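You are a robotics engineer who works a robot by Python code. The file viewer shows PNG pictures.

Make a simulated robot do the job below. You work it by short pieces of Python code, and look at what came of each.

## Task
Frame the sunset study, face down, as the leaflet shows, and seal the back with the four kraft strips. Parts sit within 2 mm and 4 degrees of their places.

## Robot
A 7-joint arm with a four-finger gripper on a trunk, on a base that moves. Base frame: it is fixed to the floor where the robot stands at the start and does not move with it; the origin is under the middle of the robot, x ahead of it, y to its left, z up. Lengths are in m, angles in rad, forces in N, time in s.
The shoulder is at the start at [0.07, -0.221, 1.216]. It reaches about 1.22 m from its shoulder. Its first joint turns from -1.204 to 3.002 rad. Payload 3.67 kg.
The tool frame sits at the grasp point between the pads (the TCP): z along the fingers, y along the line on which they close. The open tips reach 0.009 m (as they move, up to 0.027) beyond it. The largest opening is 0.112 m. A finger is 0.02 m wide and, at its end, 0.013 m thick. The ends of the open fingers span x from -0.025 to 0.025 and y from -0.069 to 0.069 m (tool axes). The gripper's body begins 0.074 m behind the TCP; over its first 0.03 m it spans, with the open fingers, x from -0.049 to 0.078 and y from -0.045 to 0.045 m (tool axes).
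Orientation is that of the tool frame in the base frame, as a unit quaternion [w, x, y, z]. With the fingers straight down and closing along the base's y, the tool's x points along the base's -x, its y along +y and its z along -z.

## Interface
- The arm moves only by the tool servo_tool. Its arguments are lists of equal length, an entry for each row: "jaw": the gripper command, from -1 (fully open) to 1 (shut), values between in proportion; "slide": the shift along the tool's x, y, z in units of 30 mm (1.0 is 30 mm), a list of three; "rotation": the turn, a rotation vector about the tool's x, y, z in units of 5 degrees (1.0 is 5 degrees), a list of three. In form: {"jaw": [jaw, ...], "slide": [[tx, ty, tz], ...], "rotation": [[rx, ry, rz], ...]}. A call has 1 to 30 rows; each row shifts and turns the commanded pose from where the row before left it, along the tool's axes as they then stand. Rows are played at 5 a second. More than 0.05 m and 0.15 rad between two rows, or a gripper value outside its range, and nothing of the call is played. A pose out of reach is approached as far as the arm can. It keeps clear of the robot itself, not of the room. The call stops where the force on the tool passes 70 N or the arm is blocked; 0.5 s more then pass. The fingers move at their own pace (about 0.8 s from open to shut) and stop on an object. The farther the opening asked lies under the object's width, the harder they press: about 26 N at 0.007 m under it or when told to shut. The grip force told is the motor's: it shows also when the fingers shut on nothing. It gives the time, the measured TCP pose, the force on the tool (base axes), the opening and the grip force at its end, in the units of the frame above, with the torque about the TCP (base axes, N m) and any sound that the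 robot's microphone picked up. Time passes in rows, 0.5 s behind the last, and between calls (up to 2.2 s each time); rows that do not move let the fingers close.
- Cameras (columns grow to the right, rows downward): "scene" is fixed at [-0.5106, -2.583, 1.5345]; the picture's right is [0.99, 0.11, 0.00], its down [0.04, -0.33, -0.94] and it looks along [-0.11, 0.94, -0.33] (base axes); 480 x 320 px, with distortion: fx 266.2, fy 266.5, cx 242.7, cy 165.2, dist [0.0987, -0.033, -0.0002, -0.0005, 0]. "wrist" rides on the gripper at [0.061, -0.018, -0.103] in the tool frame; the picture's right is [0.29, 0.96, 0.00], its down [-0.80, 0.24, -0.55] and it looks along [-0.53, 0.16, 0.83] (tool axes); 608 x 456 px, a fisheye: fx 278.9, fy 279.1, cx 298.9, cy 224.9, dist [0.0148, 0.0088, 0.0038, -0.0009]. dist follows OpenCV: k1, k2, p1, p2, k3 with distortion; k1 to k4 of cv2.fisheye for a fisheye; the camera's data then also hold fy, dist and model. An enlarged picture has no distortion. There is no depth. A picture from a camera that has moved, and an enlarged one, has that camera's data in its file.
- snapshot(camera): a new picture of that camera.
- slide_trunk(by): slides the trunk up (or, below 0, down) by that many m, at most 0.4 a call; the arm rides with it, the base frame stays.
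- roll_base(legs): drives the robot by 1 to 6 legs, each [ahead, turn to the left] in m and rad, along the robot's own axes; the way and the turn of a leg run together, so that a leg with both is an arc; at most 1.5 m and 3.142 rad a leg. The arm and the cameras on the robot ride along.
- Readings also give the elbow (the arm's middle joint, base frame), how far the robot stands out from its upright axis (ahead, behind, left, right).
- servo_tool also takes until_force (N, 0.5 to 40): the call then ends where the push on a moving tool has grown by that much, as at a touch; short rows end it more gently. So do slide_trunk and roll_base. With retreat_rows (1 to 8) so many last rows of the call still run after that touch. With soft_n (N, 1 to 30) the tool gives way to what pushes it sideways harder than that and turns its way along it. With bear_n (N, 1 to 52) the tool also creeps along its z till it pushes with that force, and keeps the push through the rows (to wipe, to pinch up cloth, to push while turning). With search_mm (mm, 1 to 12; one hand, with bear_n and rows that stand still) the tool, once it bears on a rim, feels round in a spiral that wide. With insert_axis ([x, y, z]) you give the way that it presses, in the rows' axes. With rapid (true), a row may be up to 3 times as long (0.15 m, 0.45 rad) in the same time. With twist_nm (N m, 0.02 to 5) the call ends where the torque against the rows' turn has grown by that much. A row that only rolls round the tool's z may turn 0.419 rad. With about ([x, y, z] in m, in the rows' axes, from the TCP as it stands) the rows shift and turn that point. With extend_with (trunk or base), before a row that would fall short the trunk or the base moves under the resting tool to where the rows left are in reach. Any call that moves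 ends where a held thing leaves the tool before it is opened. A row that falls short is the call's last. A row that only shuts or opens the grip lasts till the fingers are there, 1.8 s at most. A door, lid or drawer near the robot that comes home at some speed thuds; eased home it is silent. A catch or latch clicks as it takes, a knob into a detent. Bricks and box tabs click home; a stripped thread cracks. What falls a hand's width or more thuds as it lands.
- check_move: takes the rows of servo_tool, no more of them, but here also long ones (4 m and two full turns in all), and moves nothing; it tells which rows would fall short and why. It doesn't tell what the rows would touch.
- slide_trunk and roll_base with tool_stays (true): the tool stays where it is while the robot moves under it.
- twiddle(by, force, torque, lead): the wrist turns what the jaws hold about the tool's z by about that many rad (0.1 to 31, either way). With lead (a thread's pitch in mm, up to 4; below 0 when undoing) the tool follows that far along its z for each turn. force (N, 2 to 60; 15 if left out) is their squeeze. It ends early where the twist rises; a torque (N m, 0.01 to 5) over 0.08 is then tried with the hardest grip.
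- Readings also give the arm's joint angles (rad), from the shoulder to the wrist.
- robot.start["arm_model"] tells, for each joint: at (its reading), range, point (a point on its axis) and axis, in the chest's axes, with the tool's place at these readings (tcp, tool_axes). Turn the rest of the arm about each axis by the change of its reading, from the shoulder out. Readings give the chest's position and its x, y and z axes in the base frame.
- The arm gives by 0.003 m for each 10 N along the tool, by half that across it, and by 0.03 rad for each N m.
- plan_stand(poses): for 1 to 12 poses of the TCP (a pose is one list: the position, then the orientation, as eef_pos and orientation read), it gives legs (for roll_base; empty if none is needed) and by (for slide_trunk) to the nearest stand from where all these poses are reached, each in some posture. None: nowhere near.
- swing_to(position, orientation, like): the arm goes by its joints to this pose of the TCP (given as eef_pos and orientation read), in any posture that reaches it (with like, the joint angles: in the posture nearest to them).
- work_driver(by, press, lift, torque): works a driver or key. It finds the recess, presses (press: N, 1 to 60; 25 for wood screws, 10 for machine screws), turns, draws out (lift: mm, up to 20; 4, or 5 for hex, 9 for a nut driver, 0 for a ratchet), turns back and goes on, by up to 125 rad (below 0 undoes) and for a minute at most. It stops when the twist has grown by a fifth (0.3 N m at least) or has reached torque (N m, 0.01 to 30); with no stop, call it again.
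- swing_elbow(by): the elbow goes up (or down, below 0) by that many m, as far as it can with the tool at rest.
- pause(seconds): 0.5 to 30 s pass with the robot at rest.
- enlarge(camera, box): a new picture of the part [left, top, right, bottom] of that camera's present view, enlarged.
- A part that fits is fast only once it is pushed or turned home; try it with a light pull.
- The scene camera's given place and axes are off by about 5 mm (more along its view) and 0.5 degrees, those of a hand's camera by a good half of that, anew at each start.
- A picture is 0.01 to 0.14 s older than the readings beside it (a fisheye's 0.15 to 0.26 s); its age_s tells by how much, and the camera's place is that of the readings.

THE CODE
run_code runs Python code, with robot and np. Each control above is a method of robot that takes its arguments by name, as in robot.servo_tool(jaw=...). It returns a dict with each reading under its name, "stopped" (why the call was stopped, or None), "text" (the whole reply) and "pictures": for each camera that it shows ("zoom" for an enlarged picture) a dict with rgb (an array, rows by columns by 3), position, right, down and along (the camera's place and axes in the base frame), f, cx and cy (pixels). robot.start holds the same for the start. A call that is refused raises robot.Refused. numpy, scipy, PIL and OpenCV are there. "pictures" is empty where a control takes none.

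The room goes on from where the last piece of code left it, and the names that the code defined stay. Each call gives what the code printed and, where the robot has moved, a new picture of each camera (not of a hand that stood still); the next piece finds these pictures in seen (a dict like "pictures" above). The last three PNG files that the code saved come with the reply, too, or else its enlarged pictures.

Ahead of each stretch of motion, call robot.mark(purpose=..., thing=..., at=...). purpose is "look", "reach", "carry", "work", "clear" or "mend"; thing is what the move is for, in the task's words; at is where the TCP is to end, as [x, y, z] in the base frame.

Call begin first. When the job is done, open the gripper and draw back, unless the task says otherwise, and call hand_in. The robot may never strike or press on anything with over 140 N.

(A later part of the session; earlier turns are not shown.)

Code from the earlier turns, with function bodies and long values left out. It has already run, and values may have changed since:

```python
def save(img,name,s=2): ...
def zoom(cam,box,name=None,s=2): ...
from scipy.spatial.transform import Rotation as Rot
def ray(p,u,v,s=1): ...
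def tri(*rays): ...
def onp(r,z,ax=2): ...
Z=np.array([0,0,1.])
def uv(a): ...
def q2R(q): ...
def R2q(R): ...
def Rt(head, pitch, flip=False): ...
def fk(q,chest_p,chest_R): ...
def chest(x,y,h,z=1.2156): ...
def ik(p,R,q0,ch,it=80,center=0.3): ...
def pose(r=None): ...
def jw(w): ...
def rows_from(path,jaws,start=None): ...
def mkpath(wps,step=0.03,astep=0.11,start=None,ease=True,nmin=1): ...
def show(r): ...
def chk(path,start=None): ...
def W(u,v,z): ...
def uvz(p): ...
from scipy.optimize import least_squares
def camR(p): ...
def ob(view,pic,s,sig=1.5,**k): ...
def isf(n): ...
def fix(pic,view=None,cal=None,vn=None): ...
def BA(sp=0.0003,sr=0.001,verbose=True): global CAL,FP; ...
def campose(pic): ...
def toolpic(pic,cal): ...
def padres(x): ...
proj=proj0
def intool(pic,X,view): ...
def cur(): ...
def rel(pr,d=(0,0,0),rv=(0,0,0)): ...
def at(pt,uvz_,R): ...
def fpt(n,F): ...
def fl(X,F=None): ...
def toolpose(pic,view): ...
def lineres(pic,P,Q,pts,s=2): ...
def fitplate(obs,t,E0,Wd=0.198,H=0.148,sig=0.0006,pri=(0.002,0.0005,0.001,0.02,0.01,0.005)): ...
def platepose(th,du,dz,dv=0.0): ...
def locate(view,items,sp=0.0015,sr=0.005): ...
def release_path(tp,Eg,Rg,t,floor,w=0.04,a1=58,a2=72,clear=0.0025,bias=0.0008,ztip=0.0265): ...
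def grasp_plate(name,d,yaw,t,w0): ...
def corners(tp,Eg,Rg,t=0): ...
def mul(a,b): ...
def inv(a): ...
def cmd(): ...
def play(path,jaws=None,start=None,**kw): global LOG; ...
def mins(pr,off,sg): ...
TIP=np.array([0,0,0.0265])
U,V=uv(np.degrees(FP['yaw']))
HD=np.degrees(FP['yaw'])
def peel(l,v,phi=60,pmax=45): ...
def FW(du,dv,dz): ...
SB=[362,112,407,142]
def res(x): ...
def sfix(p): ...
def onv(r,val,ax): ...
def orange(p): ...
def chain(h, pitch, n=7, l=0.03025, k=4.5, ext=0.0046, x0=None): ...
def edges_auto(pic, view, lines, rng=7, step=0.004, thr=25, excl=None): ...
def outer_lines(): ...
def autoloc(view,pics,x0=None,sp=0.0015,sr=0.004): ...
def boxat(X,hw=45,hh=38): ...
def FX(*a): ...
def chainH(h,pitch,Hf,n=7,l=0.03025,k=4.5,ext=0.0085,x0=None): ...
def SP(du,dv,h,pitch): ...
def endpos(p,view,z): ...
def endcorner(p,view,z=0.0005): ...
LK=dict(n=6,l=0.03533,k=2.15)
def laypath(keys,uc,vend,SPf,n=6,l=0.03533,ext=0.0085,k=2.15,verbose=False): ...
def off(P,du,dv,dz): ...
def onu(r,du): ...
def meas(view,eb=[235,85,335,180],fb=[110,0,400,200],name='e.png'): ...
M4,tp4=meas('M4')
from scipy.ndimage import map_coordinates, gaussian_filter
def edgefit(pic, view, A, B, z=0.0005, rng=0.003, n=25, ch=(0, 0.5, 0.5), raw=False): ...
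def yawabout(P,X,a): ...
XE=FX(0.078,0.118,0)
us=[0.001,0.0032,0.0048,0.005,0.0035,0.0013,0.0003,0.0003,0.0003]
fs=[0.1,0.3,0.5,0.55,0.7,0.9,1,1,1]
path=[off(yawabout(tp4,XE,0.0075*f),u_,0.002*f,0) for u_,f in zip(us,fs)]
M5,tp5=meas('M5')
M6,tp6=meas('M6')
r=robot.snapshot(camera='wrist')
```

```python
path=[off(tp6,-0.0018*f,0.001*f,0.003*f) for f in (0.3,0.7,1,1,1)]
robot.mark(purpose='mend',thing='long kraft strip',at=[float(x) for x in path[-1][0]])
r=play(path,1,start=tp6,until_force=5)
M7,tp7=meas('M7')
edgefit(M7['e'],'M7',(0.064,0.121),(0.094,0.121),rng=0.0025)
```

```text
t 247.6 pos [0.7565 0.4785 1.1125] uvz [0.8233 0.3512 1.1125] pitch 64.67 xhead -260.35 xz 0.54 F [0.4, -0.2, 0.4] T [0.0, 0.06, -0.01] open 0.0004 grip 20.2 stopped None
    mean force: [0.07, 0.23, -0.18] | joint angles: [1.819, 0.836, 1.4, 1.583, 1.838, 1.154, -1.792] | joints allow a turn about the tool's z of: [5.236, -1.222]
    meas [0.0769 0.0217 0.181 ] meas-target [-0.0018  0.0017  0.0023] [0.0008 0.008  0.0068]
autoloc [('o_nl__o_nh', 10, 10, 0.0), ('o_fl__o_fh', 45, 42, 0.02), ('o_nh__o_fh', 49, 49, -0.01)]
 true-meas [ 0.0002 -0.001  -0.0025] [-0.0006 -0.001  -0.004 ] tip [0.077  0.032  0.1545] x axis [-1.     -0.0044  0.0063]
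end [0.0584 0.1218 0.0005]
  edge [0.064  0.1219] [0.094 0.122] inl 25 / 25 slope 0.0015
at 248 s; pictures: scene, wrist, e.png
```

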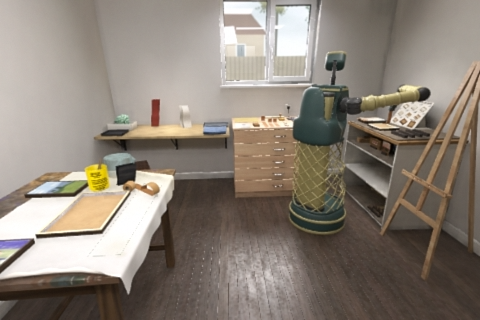

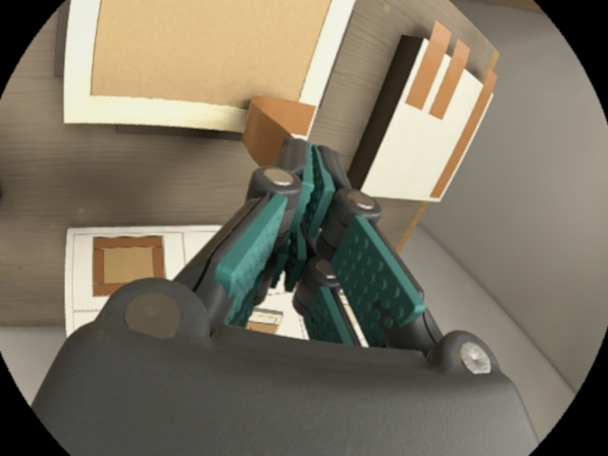

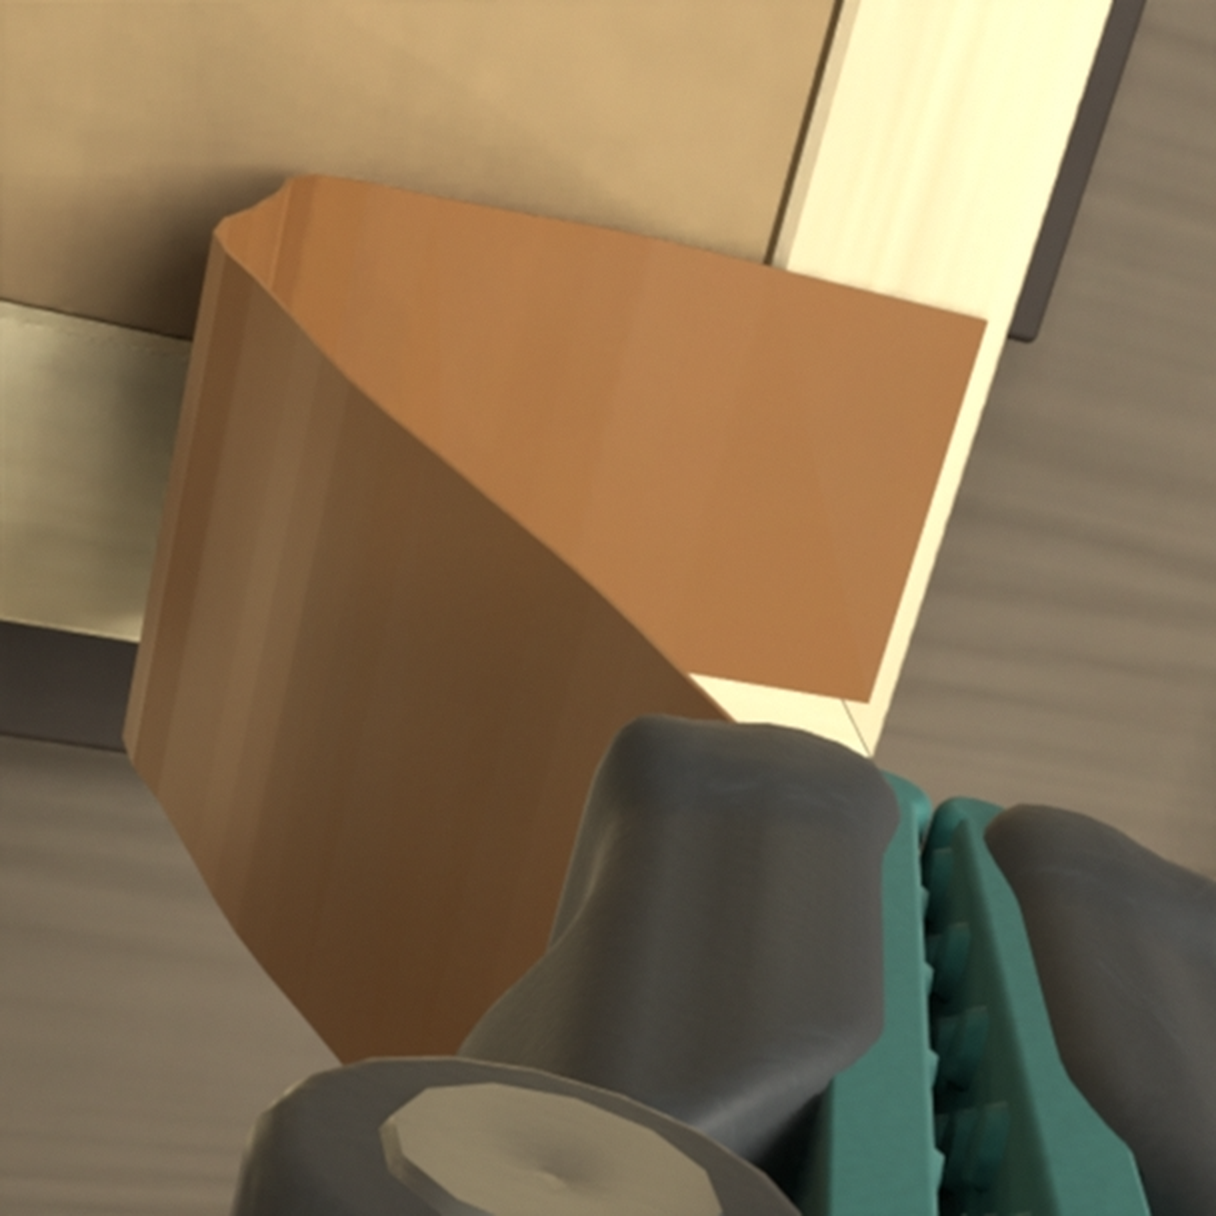

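```python
def pitch_of(R): return np.degrees(np.arctan2(-R[2,2],R[:,2]@V))
Rc=Rt(HD+90,pitch_of(tp7[1]),True).T@tp7[1];print(Rot.from_matrix(Rc).as_rotvec())
def SPc(du,dv,h,pitch): return at(TIP,FW(du,dv,h),Rt(HD+90,pitch,True)@Rc)
path=[SPc(0.077,0.028,0.154,64.6),SPc(0.077,0.020,0.153,64.4),SPc(0.0772,0.011,0.152,64.2),SPc(0.078,0.004,0.151,64),SPc(0.0787,0.001,0.1505,64)]
path+=[path[-1]]*2
robot.mark(purpose='carry',thing='long kraft strip',at=[float(x) for x in SP(0.079,-0.097,0.0145,42)[0]])
r=play(path,1,start=tp7)
M8,tp8=meas('M8',eb=[245,85,345,180])
edgefit(M8['e'],'M8',(0.064,0.121),(0.094,0.121),rng=0.0025)
```

```text
[-0.      0.0076 -0.0013]
t 249.1 pos [0.7638 0.4483 1.1091] uvz [0.8257 0.3202 1.1091] pitch 64.10 xhead -260.26 xz 0.35 F [-0.1, 0.8, -0.3] T [0.01, 0.05, 0.0] open 0.0004 grip 20.3 stopped None
    mean force: [0.22, -0.3, 0.07] | joint angles: [1.822, 0.897, 1.396, 1.63, 1.836, 1.147, -1.808] | joints allow a turn about the tool's z of: [5.411, -1.222]
    meas [ 0.0792 -0.0096  0.1763] meas-target [0.0003 0.001  0.002 ] [-0.0037  0.0012  0.0026]
autoloc [('o_nl__o_nh', 16, 16, -0.07), ('o_fl__o_fh', 52, 52, 0.03), ('o_nl__o_fl', 17, 17, -0.03), ('o_nh__o_fh', 49, 49, -0.0)]
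 true-meas [ 0.0002 -0.0009 -0.0003] [ 0.0002 -0.0045 -0.0049] tip [0.0793 0.001  0.1521] x axis [-1.     -0.0022  0.003 ]
end [0.0615 0.12   0.0005]
  edge [0.064 0.12 ] [0.094 0.12 ] inl 25 / 25 slope 0.0003
at 249 s; pictures: scene, wrist, e.png
```

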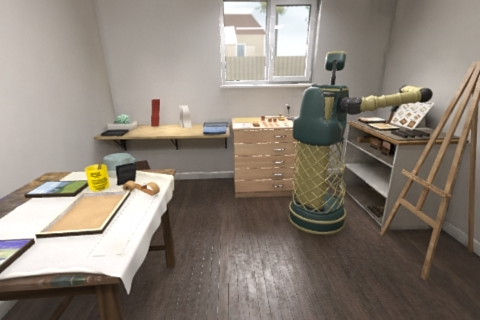

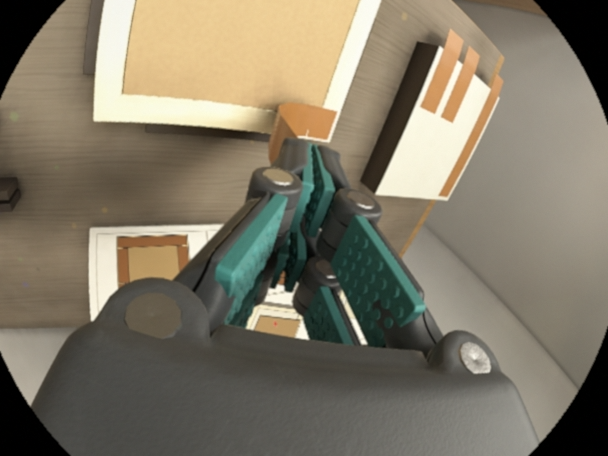

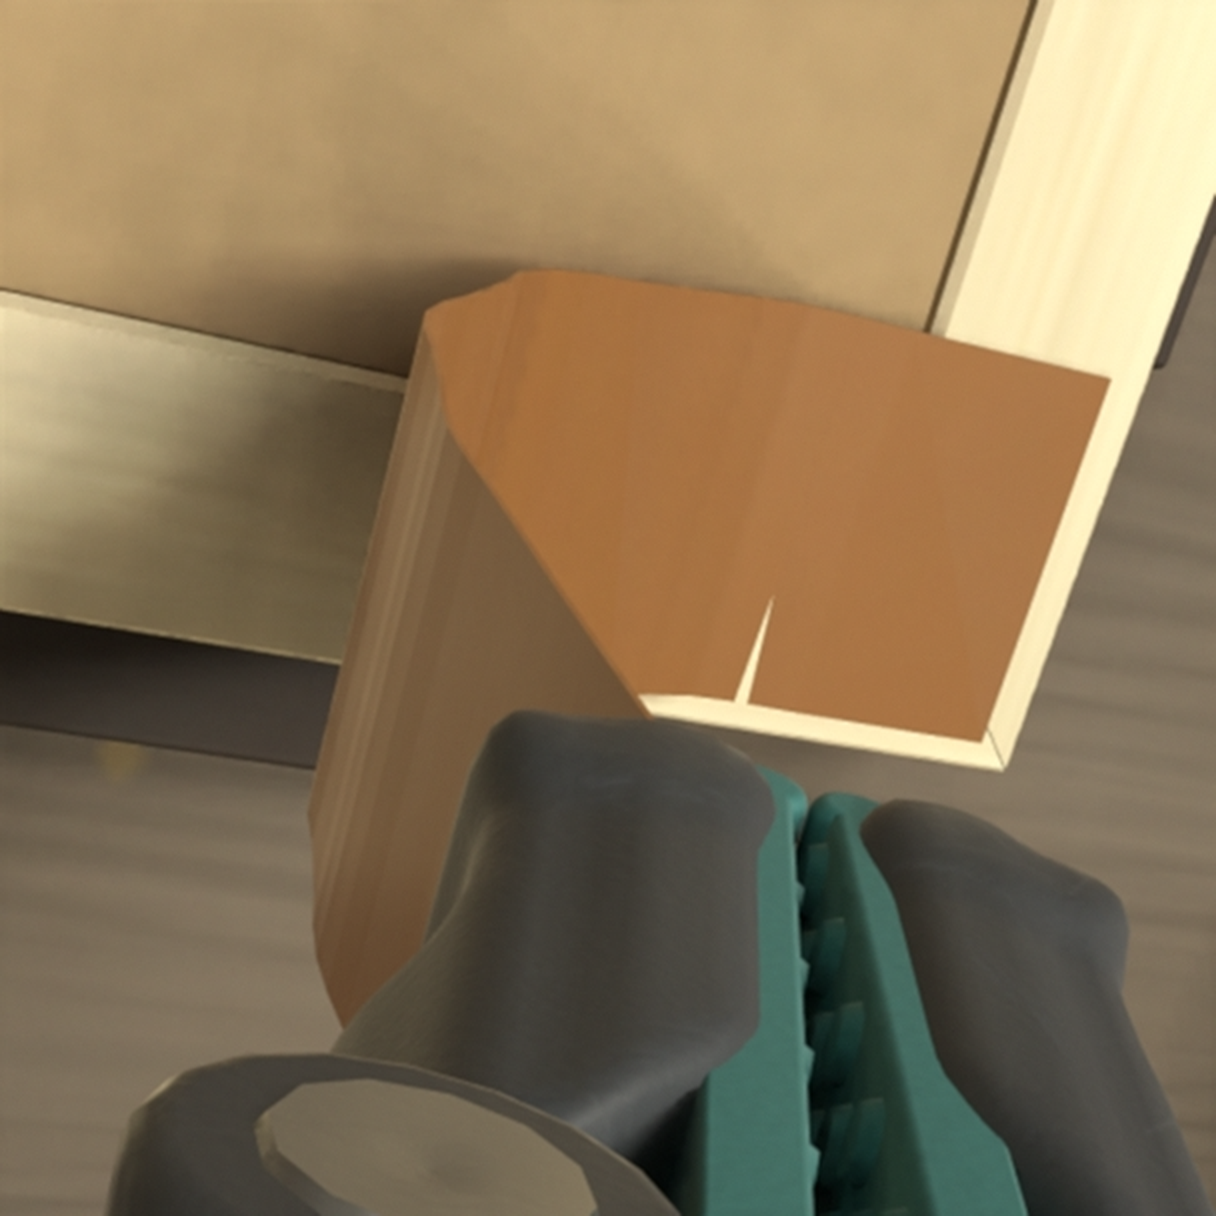

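```python
Rc=Rt(HD+90,pitch_of(tp8[1]),True).T@tp8[1];print(Rot.from_matrix(Rc).as_rotvec())
a,sp,N=chainH(0.138,62,-0.7,x0=np.radians([85,88,78,52,16,0]),**LK);print(np.degrees(a).round(0),sp)
path=[SPc(0.0793,0.002,0.150,63.7),SPc(0.0792,0.005,0.145,63),SPc(0.0788,0.008,0.141,62.4),SPc(0.0782,0.0095,0.139,62.1),SPc(0.0779,0.010,0.138,62)]
path+=[path[-1]]*2
r=play(path,1,start=tp8,until_force=5)
M9,tp9=meas('M9',eb=[235,85,345,180])
edgefit(M9['e'],'M9',(0.064,0.121),(0.094,0.121),rng=0.0025)
```

```text
[-0.      0.0036 -0.0007]
[87. 91. 78. 42.  3. -0.] 0.10908341529853137
t 250.7 pos [0.7621 0.456  1.0938] uvz [0.8253 0.3281 1.0938] pitch 62.12 xhead -260.29 xz 0.07 F [1.5, -0.2, 0.6] T [0.05, -0.25, -0.17] open 0.0004 grip 20.3 stopped None
    mean force: [1.62, -0.33, -0.24] | joint angles: [1.798, 0.899, 1.396, 1.642, 1.82, 1.089, -1.806] | joints allow a turn about the tool's z of: [5.411, -1.222]
    meas [ 0.0767 -0.0014  0.1599] meas-target [-0.0013  0.001  -0.0015] [-0.0022 -0.003   0.0043]
autoloc [('o_nl__o_nh', 11, 11, -0.01), ('o_fl__o_fh', 44, 42, 0.01), ('o_nh__o_fh', 49, 49, 0.0)]
 true-meas [ 0.0017 -0.0013  0.0012] [ 0.0004 -0.0015 -0.0029] tip [0.0783 0.0097 0.1377] x axis [-1.     -0.0037 -0.0016]
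end [0.0611 0.1194 0.0005]
  edge [0.064  0.1195] [0.094  0.1197] inl 25 / 25 slope 0.0051
at 251 s; pictures: scene, wrist, e.png
```

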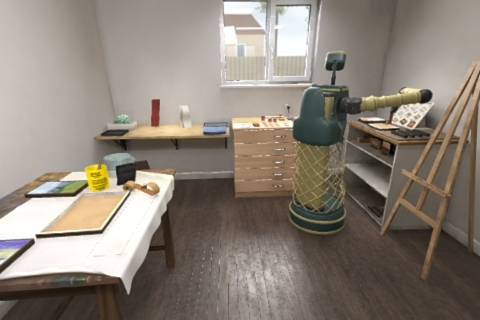

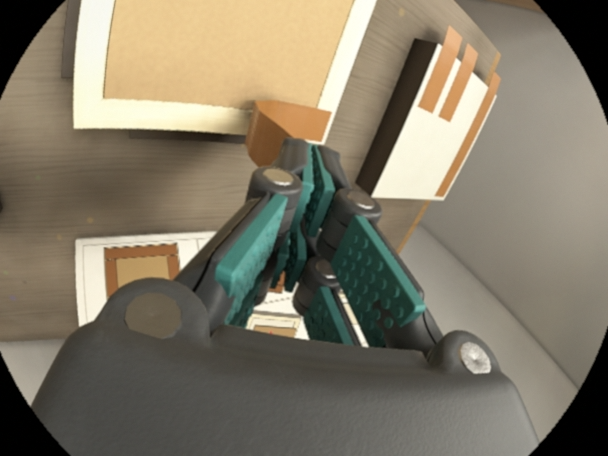

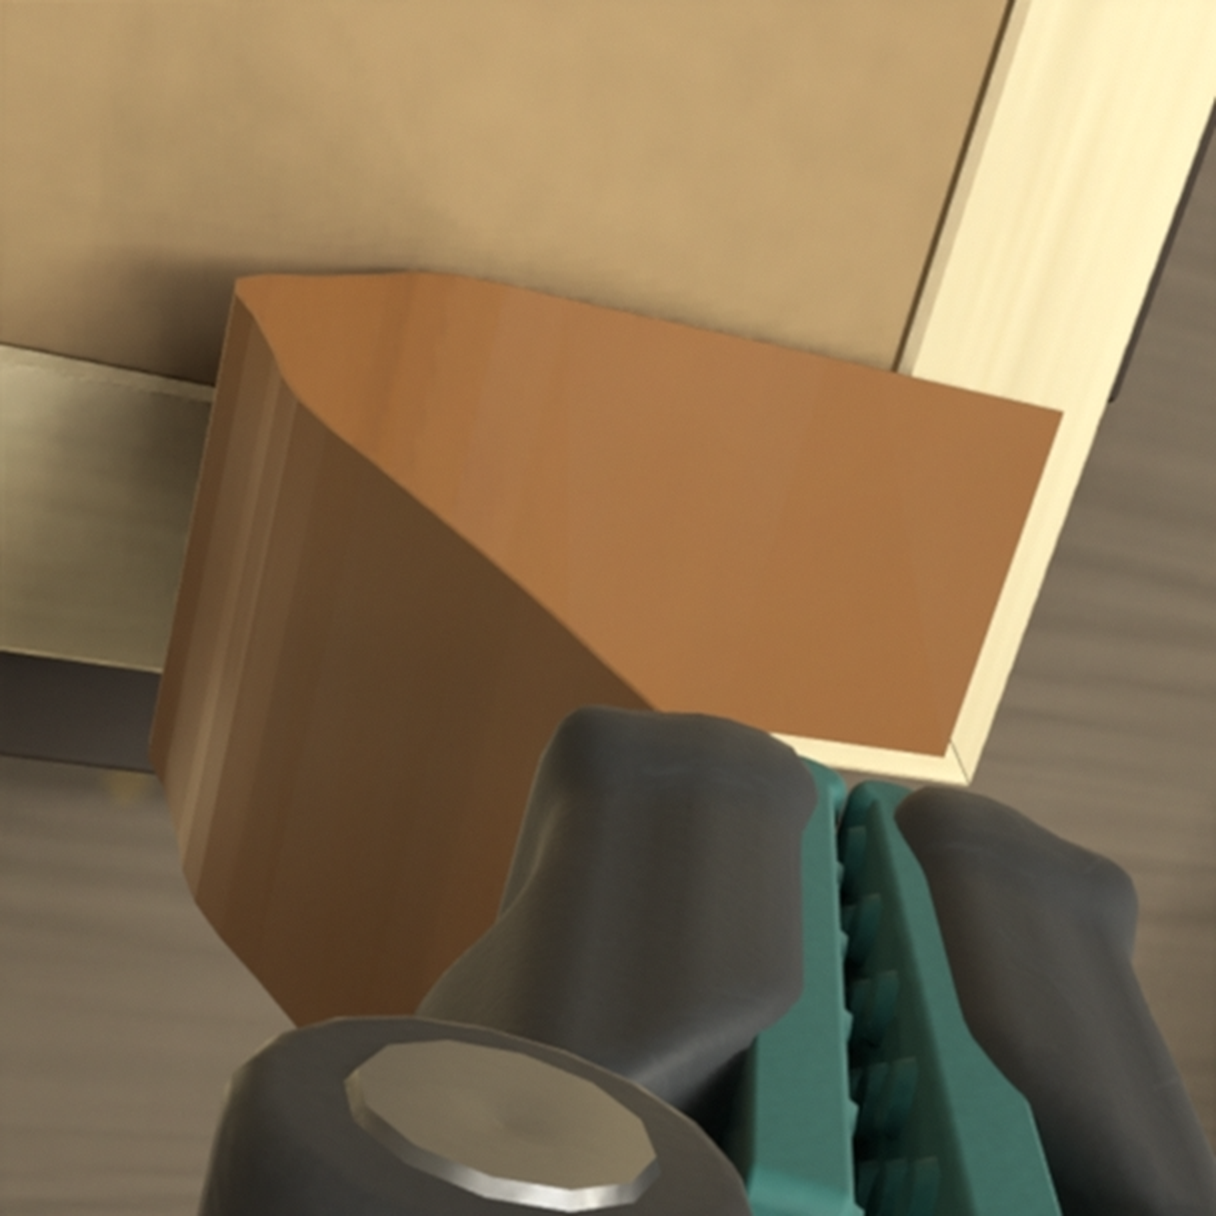

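```python
Rc=Rot.from_rotvec([0,0.0036,-0.0007]).as_matrix()
st=path[-1]
path=[SPc(0.0779,0.015,0.142,62.7),SPc(0.0776,0.024,0.149,63.8),SPc(0.0768,0.030,0.154,64.6),SPc(0.0750,0.032,0.155,64.7),SPc(0.0735,0.033,0.155,64.7),SPc(0.0730,0.033,0.155,64.7),SPc(0.0738,0.033,0.155,64.7),SPc(0.0757,0.033,0.155,64.7),SPc(0.0768,0.033,0.155,64.7)]
path+=[path[-1]]*2
robot.mark(purpose='mend',thing='long kraft strip',at=[float(x) for x in path[-1][0]])
r=play(path,1,start=st,until_force=6)
M10,tp10=meas('M10',eb=[235,85,335,180])
edgefit(M10['e'],'M10',(0.064,0.121),(0.094,0.121),rng=0.0025)
s=zoom('scene',[376,117,394,129],'s.png',2.5)
```

```text
t 253.6 pos [0.7553 0.4799 1.1118] uvz [0.8224 0.3528 1.1118] pitch 64.68 xhead -260.27 xz 0.40 F [-0.2, -0.7, -0.4] T [-0.01, 0.02, 0.01] open 0.0004 grip 20.3 stopped None
    mean force: [0.09, 0.42, 0.39] | joint angles: [1.824, 0.833, 1.393, 1.585, 1.84, 1.148, -1.792] | joints allow a turn about the tool's z of: [5.236, -1.222]
    meas [0.0759 0.0232 0.1801] meas-target [-0.001   0.0016  0.0012] [-0.0007  0.0049  0.0082]
autoloc [('o_nl__o_nh', 10, 10, 0.0), ('o_fl__o_fh', 41, 41, 0.05), ('o_nh__o_fh', 49, 49, -0.02)]
 true-meas [ 0.0007 -0.0011 -0.0018] [-0.0011 -0.0001 -0.0041] tip [0.0764 0.0334 0.1543] x axis [-0.9999 -0.0063  0.0078]
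end [0.0585 0.1226 0.0005]
  edge [0.064  0.1226] [0.094  0.1227] inl 25 / 25 slope 0.0033
at 254 s; pictures: scene, wrist, e.png, s.png
```

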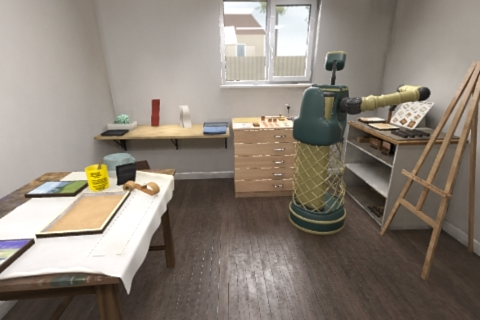

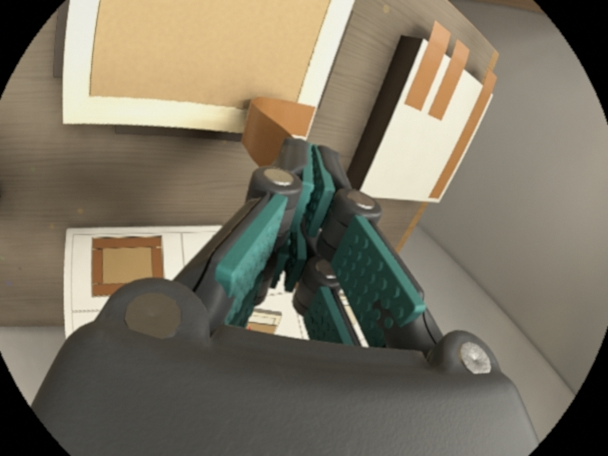

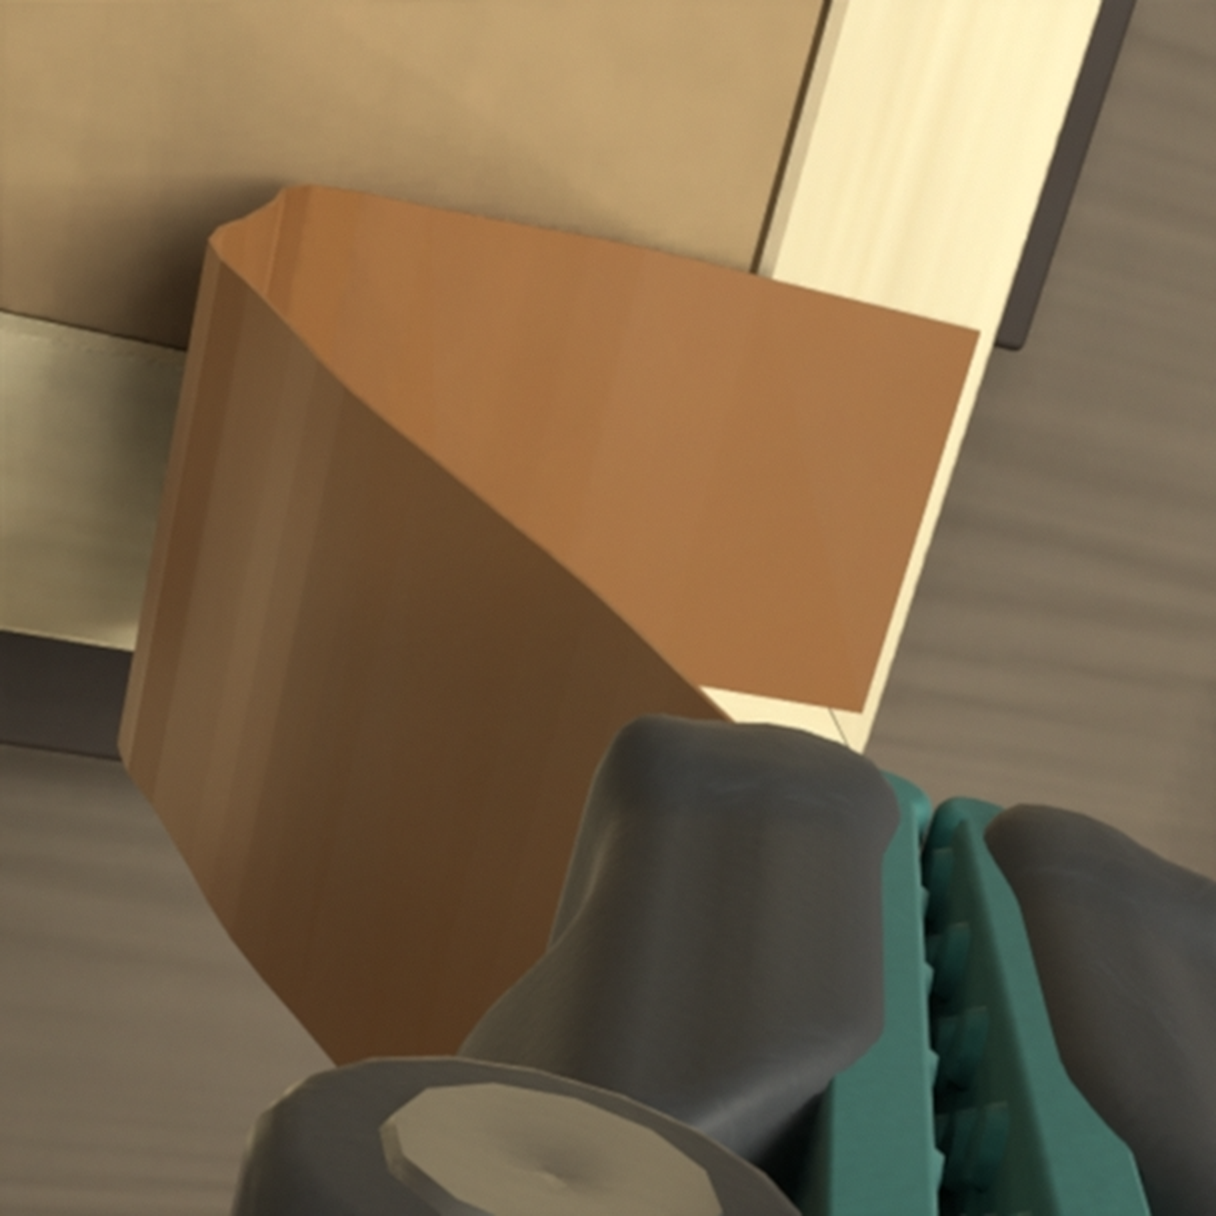

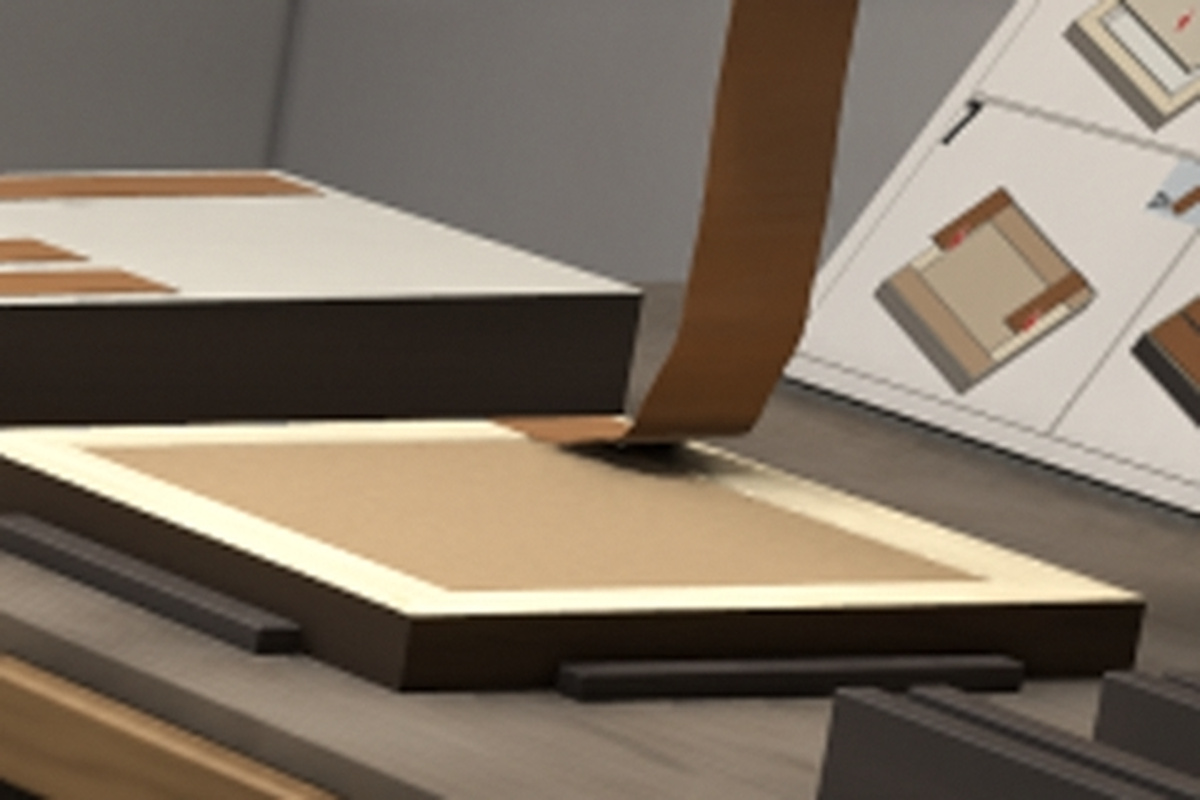

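```python
st=path[-1]
path=[SPc(0.0768,0.031,0.153,64.4),SPc(0.0769,0.025,0.148,63.5),SPc(0.077,0.016,0.141,62.3),SPc(0.077,0.007,0.135,61),SPc(0.077,0.000,0.131,60),SPc(0.077,-0.002,0.130,59.7)]
path+=[path[-1]]*2
robot.mark(purpose='carry',thing='long kraft strip',at=[float(x) for x in SP(0.078,-0.097,0.0145,42)[0]])
r=play(path,1,start=st)
M11,tp11=meas('M11',eb=[235,85,350,180])
edgefit(M11['e'],'M11',(0.064,0.121),(0.090,0.121),rng=0.0025)
edgefit(M11['e'],'M11',(0.06,0.055),(0.06,0.118),rng=0.0025)
```

```text
t 255.3 pos [0.7621 0.443  1.0854] uvz [0.8232 0.3153 1.0854] pitch 59.59 xhead -260.00 xz 0.49 F [0.1, -0.7, -0.3] T [0.0, 0.01, 0.02] open 0.0004 grip 20.5 stopped None
    mean force: [-0.26, 0.42, 0.35] | joint angles: [1.782, 0.941, 1.398, 1.676, 1.827, 1.042, -1.826] | joints allow a turn about the tool's z of: [5.411, -1.222]
    meas [ 0.0772 -0.0143  0.1532] meas-target [0.0001 0.0011 0.0003] [0.0022 0.0036 0.008 ]
autoloc [('o_nl__o_nh', 14, 14, -0.01), ('o_fl__o_fh', 39, 39, -0.0), ('o_nh__o_fh', 46, 46, 0.02)]
 true-meas [ 0.0004 -0.0013 -0.0008] [-0.0025  0.0024 -0.003 ] tip [ 0.0773 -0.0022  0.1295] x axis [-0.9999 -0.0075  0.0088]
end [0.059  0.1229 0.0005]
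  edge [0.064  0.1228] [0.09   0.1228] inl 25 / 25 slope 0.0027
  edge [0.059 0.055] [0.0587 0.118 ] inl 17 / 25 slope 0.0047
at 255 s; pictures: scene, wrist, e.png
```

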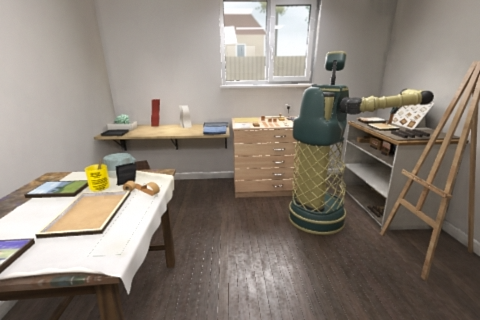

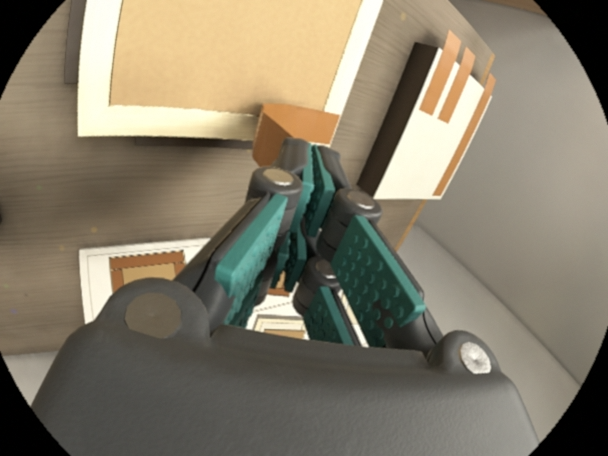

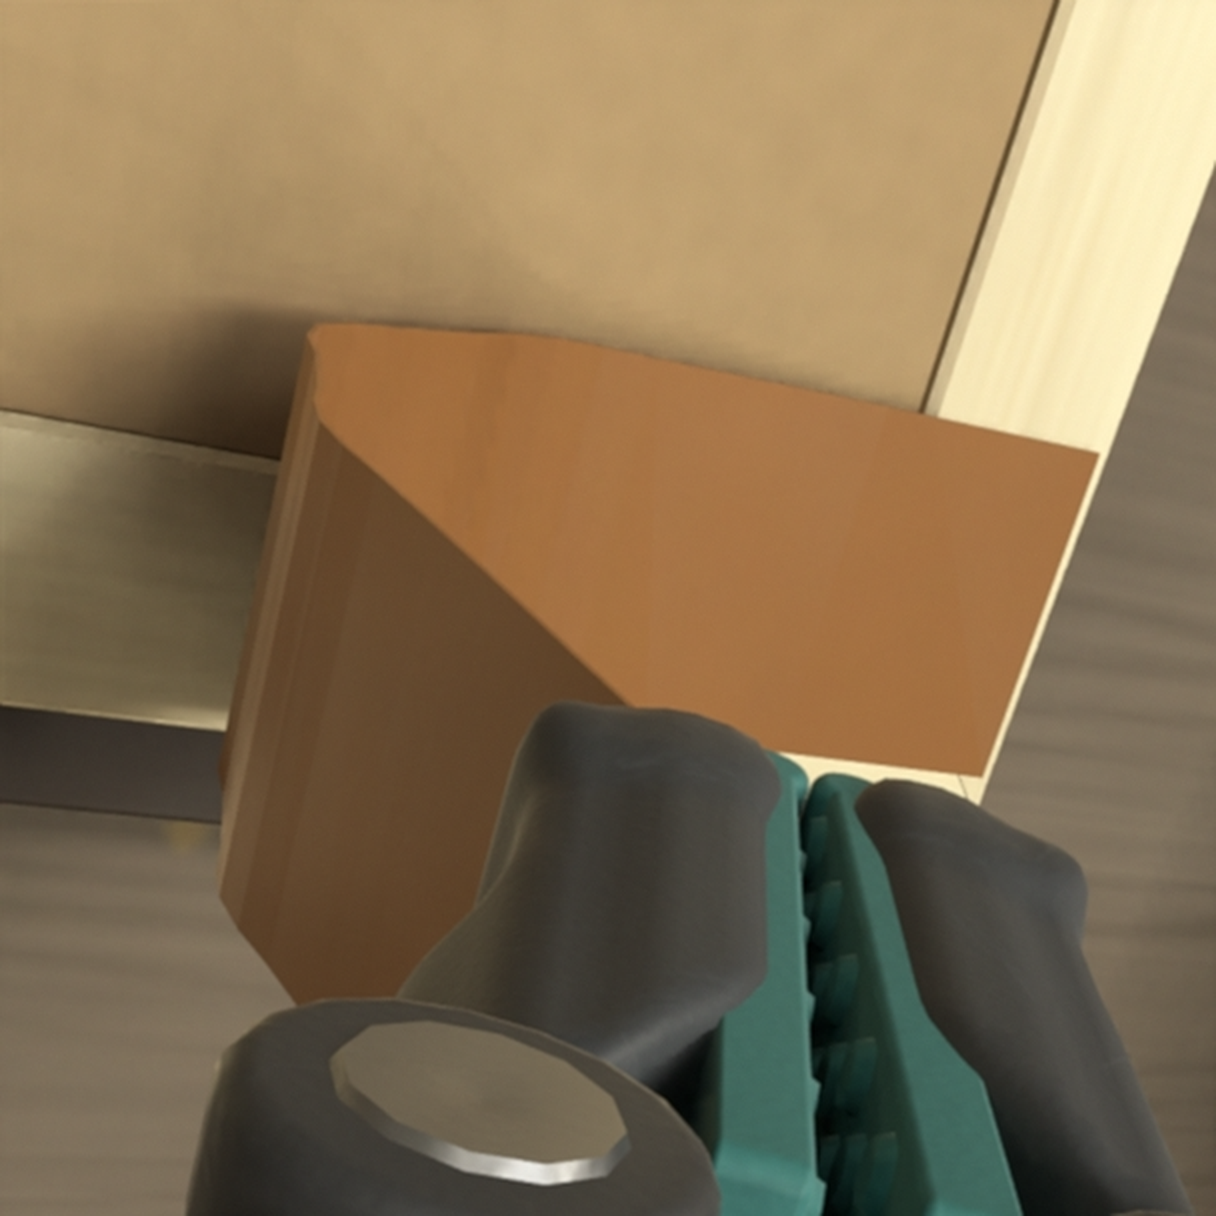

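```python
for H in (0,0.3,0.6,1.0,1.5,2,3):
    a,sp,N=chainH(0.13,58,H,x0=np.radians([80,80,70,42,10,0]),**LK);print(H,np.degrees(a).round(0),round(sp,4),round(H/N,2))
st=path[-1]
path=[SPc(0.077,-0.005,0.130,59.5),SPc(0.077,-0.013,0.130,59),SPc(0.0772,-0.022,0.130,58.5),SPc(0.0775,-0.028,0.130,58),SPc(0.0776,-0.030,0.130,58)]
path+=[path[-1]]*2
r=play(path,1,start=st)
M12,tp12=meas('M12',eb=[250,85,365,180])
edgefit(M12['e'],'M12',(0.064,0.121),(0.090,0.121),rng=0.0025)
edgefit(M12['e'],'M12',(0.06,0.085),(0.06,0.118),rng=0.0025)
```

```text
0 [77. 76. 62. 34.  5. -0.] 0.1376 0.0
0.3 [74. 72. 59. 35.  8.  0.] 0.1429 0.14
0.6 [71. 69. 57. 35. 11. -0.] 0.1469 0.31
1.0 [68. 65. 55. 36. 14.  0.] 0.151 0.63
1.5 [66. 62. 52. 37. 17.  0.] 0.1546 1.28
2 [63. 58. 49. 36. 19.  4.] 0.1597 2.2
3 [58. 53. 45. 34. 22. 11.] 0.1662 8.43
t 256.9 pos [0.7681 0.4148 1.0846] uvz [0.8246 0.2865 1.0846] pitch 57.92 xhead -260.18 xz 0.52 F [-1.0, -0.3, 0.6] T [-0.03, 0.08, 0.04] open 0.0004 grip 20.2 stopped None
    mean force: [-0.97, -0.4, -0.13] | joint angles: [1.78, 1.005, 1.401, 1.717, 1.838, 1.025, -1.852] | joints allow a turn about the tool's z of: [5.411, -1.047]
    meas [ 0.0767 -0.0443  0.1534] meas-target [-0.0009 -0.0002  0.0009] [-0.0011  0.0049  0.0081]
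autoloc [('o_nl__o_nh', 18, 18, 0.06), ('o_fl__o_fh', 47, 40, -0.01), ('o_nl__o_fl', 29, 29, 0.03), ('o_nh__o_fh', 38, 38, -0.02)]
 true-meas [ 0.0007  0.0001 -0.0014] [-0.0001 -0.0009 -0.0033] tip [ 0.0772 -0.0301  0.1294] x axis [-1.     -0.0072  0.0066]
end [0.0592 0.1228 0.0005]
  edge [0.064  0.1228] [0.09   0.1229] inl 25 / 25 slope 0.0031
  edge [0.0588 0.085 ] [0.059 0.118] inl 23 / 25 slope -0.0041
at 257 s; pictures: scene, wrist, e.png
```

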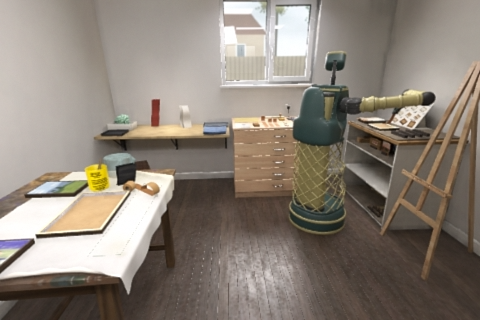

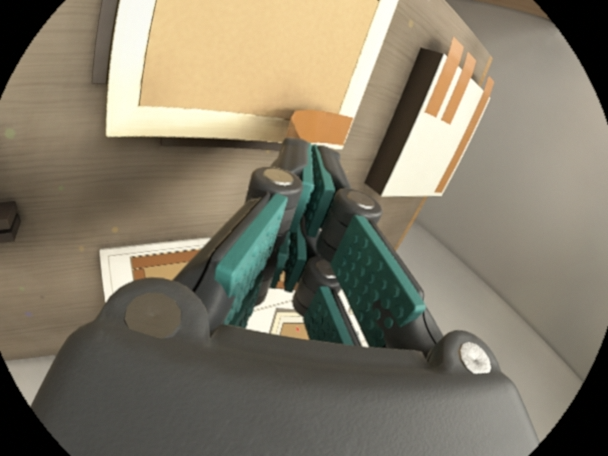

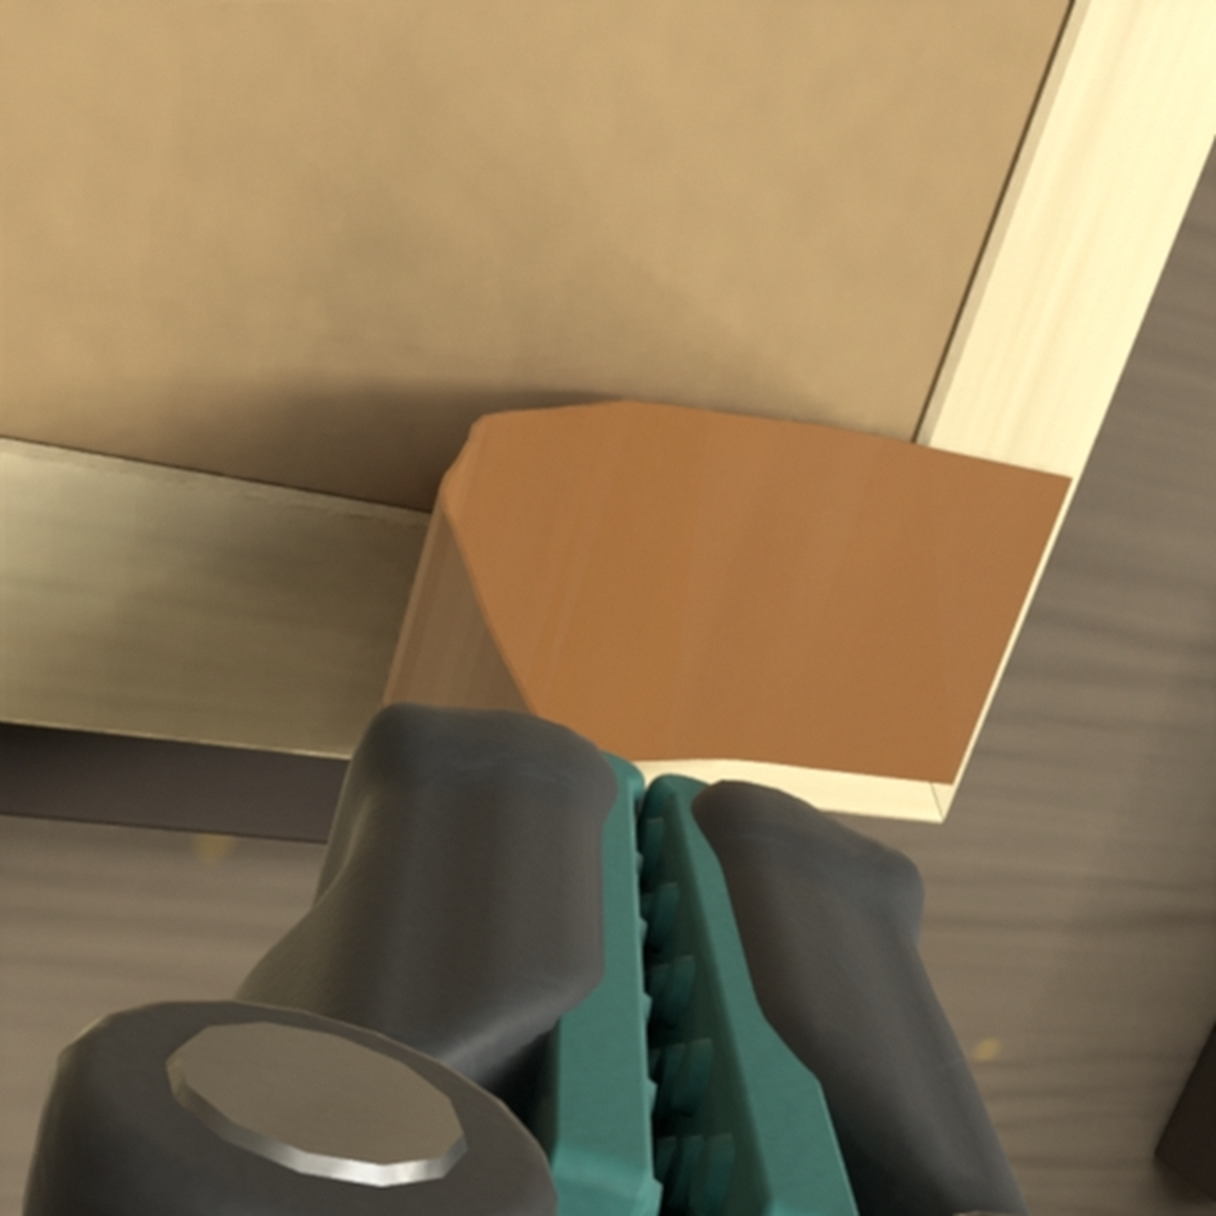

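```python
for M,vw in ((M7,'M7'),(M8,'M8'),(M9,'M9'),(M10,'M10'),(M11,'M11'),(M12,'M12')):
    c=fl(fix(M['e'],vw)['position']);print(vw,c,'slope',round((0.122-c[1])/c[2],2))
    edgefit(M['e'],vw,(0.064,0.1212),(0.088,0.1212),rng=0.0028,z=0,ch=(0,0,1))
    edgefit(M['e'],vw,(0.02,0.125),(0.055,0.125),rng=0.002,z=0)
    g=fix(M['e'],vw);im=gaussian_filter(M['e']['rgb'].astype(float).mean(2),0.5)
    vs=np.arange(0.095,0.105,0.00025)
    pr=np.mean([[map_coordinates(im,proj(g,FX(u_,v_,0))[0][::-1,None],order=1)[0] for v_ in vs] for u_ in np.linspace(0.03,0.055,10)],0)
    print('   ',pr.round(0).astype(int))
for H in (0,0.15,0.25,0.4):
    a,sp,N=chainH(0.145,62,H,x0=np.radians([80,80,70,42,10,0]),**LK);print(H,np.degrees(a).round(0),round(sp,4),round(H/N,2))
```

```text
M7 [ 0.0185 -0.0377  0.261 ] slope 0.61
  edge [0.064  0.1222] [0.088  0.1223] inl 25 / 25 slope 0.0025
  edge [0.02   0.1246] [0.055  0.1245] inl 17 / 17 slope -0.0006
    [115 115 115 115 115 115 115 115 115 115 115 115 115 111  84  56  53  83 125 137 137 138 139 145 158 163 164 163 163 163 163 163 163 163 164 164 164
 163 163 163]
M8 [ 0.0204 -0.0695  0.2578] slope 0.74
  edge [0.064  0.1204] [0.088  0.1204] inl 25 / 25 slope 0.0000
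  edge [0.02   0.1243] [0.055  0.1245] inl 4 / 4 slope 0.0042
    [127 127 127 127 127 127 127 127 127 127 127 127 124 106  75  61  80 122 147 151 151 151 152 161 176 205 206 205 205 205 205 205 206 206 206 206 206
 206 205 205]
M9 [ 0.019  -0.0648  0.2405] slope 0.78
  edge [0.064  0.1199] [0.088  0.1201] inl 25 / 25 slope 0.0050
  edge [0.02   0.1246] [0.055  0.1246] inl 13 / 13 slope -0.0010
    [156 156 156 156 156 156 156 156 156 156 156 156 156 143 108  78  85 131 174 187 187 187 187 192 208 221 224 224 224 224 224 224 224 225 225 226 226
 225 224 224]
M10 [ 0.0182 -0.0363  0.2611] slope 0.61
  edge [0.064  0.1229] [0.088 0.123] inl 25 / 25 slope 0.0039
  edge [0.02   0.1246] [0.055  0.1245] inl 17 / 17 slope -0.0019
    [108 108 108 108 108 108 108 108 108 108 108 108 108 104  79  52  49  79 119 130 129 129 130 137 150 156 156 156 155 155 155 177 178 178 179 179 179
 178 178 177]
M11 [ 0.0193 -0.0811  0.2297] slope 0.88
  edge [0.064  0.1232] [0.088  0.1233] inl 25 / 25 slope 0.0030
  edge [0.02   0.1243] [0.055  0.1243] inl 14 / 14 slope -0.0016
    [154 154 154 154 154 154 154 155 155 154 154 152 138 107  82  92 132 169 181 183 185 186 190 202 215 221 222 222 221 221 221 221 222 223 223 223 223
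 222 221 221]
M12 [ 0.0191 -0.1119  0.2272] slope 1.03
  edge [0.064  0.1234] [0.088  0.1234] inl 25 / 25 slope 0.0036
  edge [0.02   0.1244] [0.055  0.1244] inl 19 / 19 slope -0.0013
    [159 159 159 159 159 159 159 159 159 159 159 151 128  98  91 124 166 189 194 192 191 191 195 206 220 227 228 228 228 228 228 228 228 229 229 229 229
 228 228 227]
0 [79. 80. 70. 46. 15.  0.] 0.1228 0.0
0.15 [78. 78. 68. 46. 17.  0.] 0.1256 0.08
0.25 [77. 77. 67. 46. 18.  0.] 0.1273 0.14
0.4 [76. 75. 66. 46. 19.  0.] 0.1295 0.24
at 257 s; pictures: none, as the robot has not moved
```

```python
st=path[-1]
k2=[(0.126,57,0.6),(0.117,55,0.3),(0.104,52,0.2),(0.09,49.5,0.1),(0.076,47.5,0),(0.063,45.5,0),(0.053,44.5,0),(0.048,44,0)]
P=laypath(k2,0.0778,0.122,lambda u,v,h,p:SPc(u,v,h+0.001,p),verbose=True)
path=P+[P[-1]]*2
chk(path,st)
r=play(path,1,start=st)
M13={'f':zoom('wrist',[130,0,420,220],'f.png',2)}
M13['e']=zoom('wrist',[280,90,400,190],'e.png',2)
tp13=autoloc('M13',[M13['f']],sp=0.003,sr=0.006)
edgefit(M13['e'],'M13',(0.061,0.1222),(0.075,0.1222),rng=0.0025,z=0.0012,ch=(0,0,1))
edgefit(M13['e'],'M13',(0.06,0.0),(0.06,0.118),rng=0.0025,z=0.0012)
s=zoom('scene',SB,'s.png',2.5)
```

```text
h 0.1260 pitch 57 span 0.1503 H/N 0.30 [70. 68. 55. 33.  8. -0.]
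  h 0.1170 pitch 55 span 0.1533 H/N 0.12 [71. 68. 53. 26.  1.  0.]
  h 0.1040 pitch 52 span 0.1656 H/N 0.07 [68. 63. 43. 15.  0.  0.]
  h 0.0900 pitch 50 span 0.1761 H/N 0.03 [64. 56. 32.  6.  0.  0.]
  h 0.0760 pitch 48 span 0.1860 H/N 0.00 [60. 48. 22.  0.  0.  0.]
  h 0.0630 pitch 46 span 0.1958 H/N 0.00 [53. 37. 12.  0.  0.  0.]
  h 0.0530 pitch 44 span 0.2014 H/N 0.00 [48. 30.  5.  0.  0.  0.]
  h 0.0480 pitch 44 span 0.2038 H/N 0.00 [46. 26.  2.  0. -0.  0.]
10 rows: every row is in reach
t 259.1 pos [0.778  0.3587 1.0007] uvz [0.8254 0.2295 1.0007] pitch 44.13 xhead -260.21 xz 0.47 F [1.1, 0.0, -0.3] T [0.01, 0.02, 0.0] open 0.0004 grip 20.3 stopped None
    mean force: [-0.18, 0.0, -0.11] | joint angles: [1.602, 1.183, 1.412, 1.815, 1.906, 0.698, -2.061] | joints allow a turn about the tool's z of: [5.76, -0.873]
    meas [ 0.0769 -0.1007  0.0678] meas-target [-0.001   0.0001  0.0004] [0.0004 0.0047 0.009 ]
autoloc [('o_fl__o_fh', 32, 31, 0.03), ('o_nl__o_fl', 28, 28, -0.01), ('o_nh__o_fh', 29, 29, -0.02)]
 true-meas [ 0.0015 -0.0008 -0.0009] [ 0.0006 -0.0016 -0.0037] tip [ 0.0781 -0.0824  0.0485] x axis [-1.     -0.0084  0.0051]
  edge [0.061  0.1197] [0.075  0.1197] inl 20 / 25 slope -0.0031
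  edge [0.0599 0.    ] [0.0577 0.118 ] inl 18 / 25 slope 0.0189
at 259 s; pictures: scene, wrist, f.png, e.png, s.png
```

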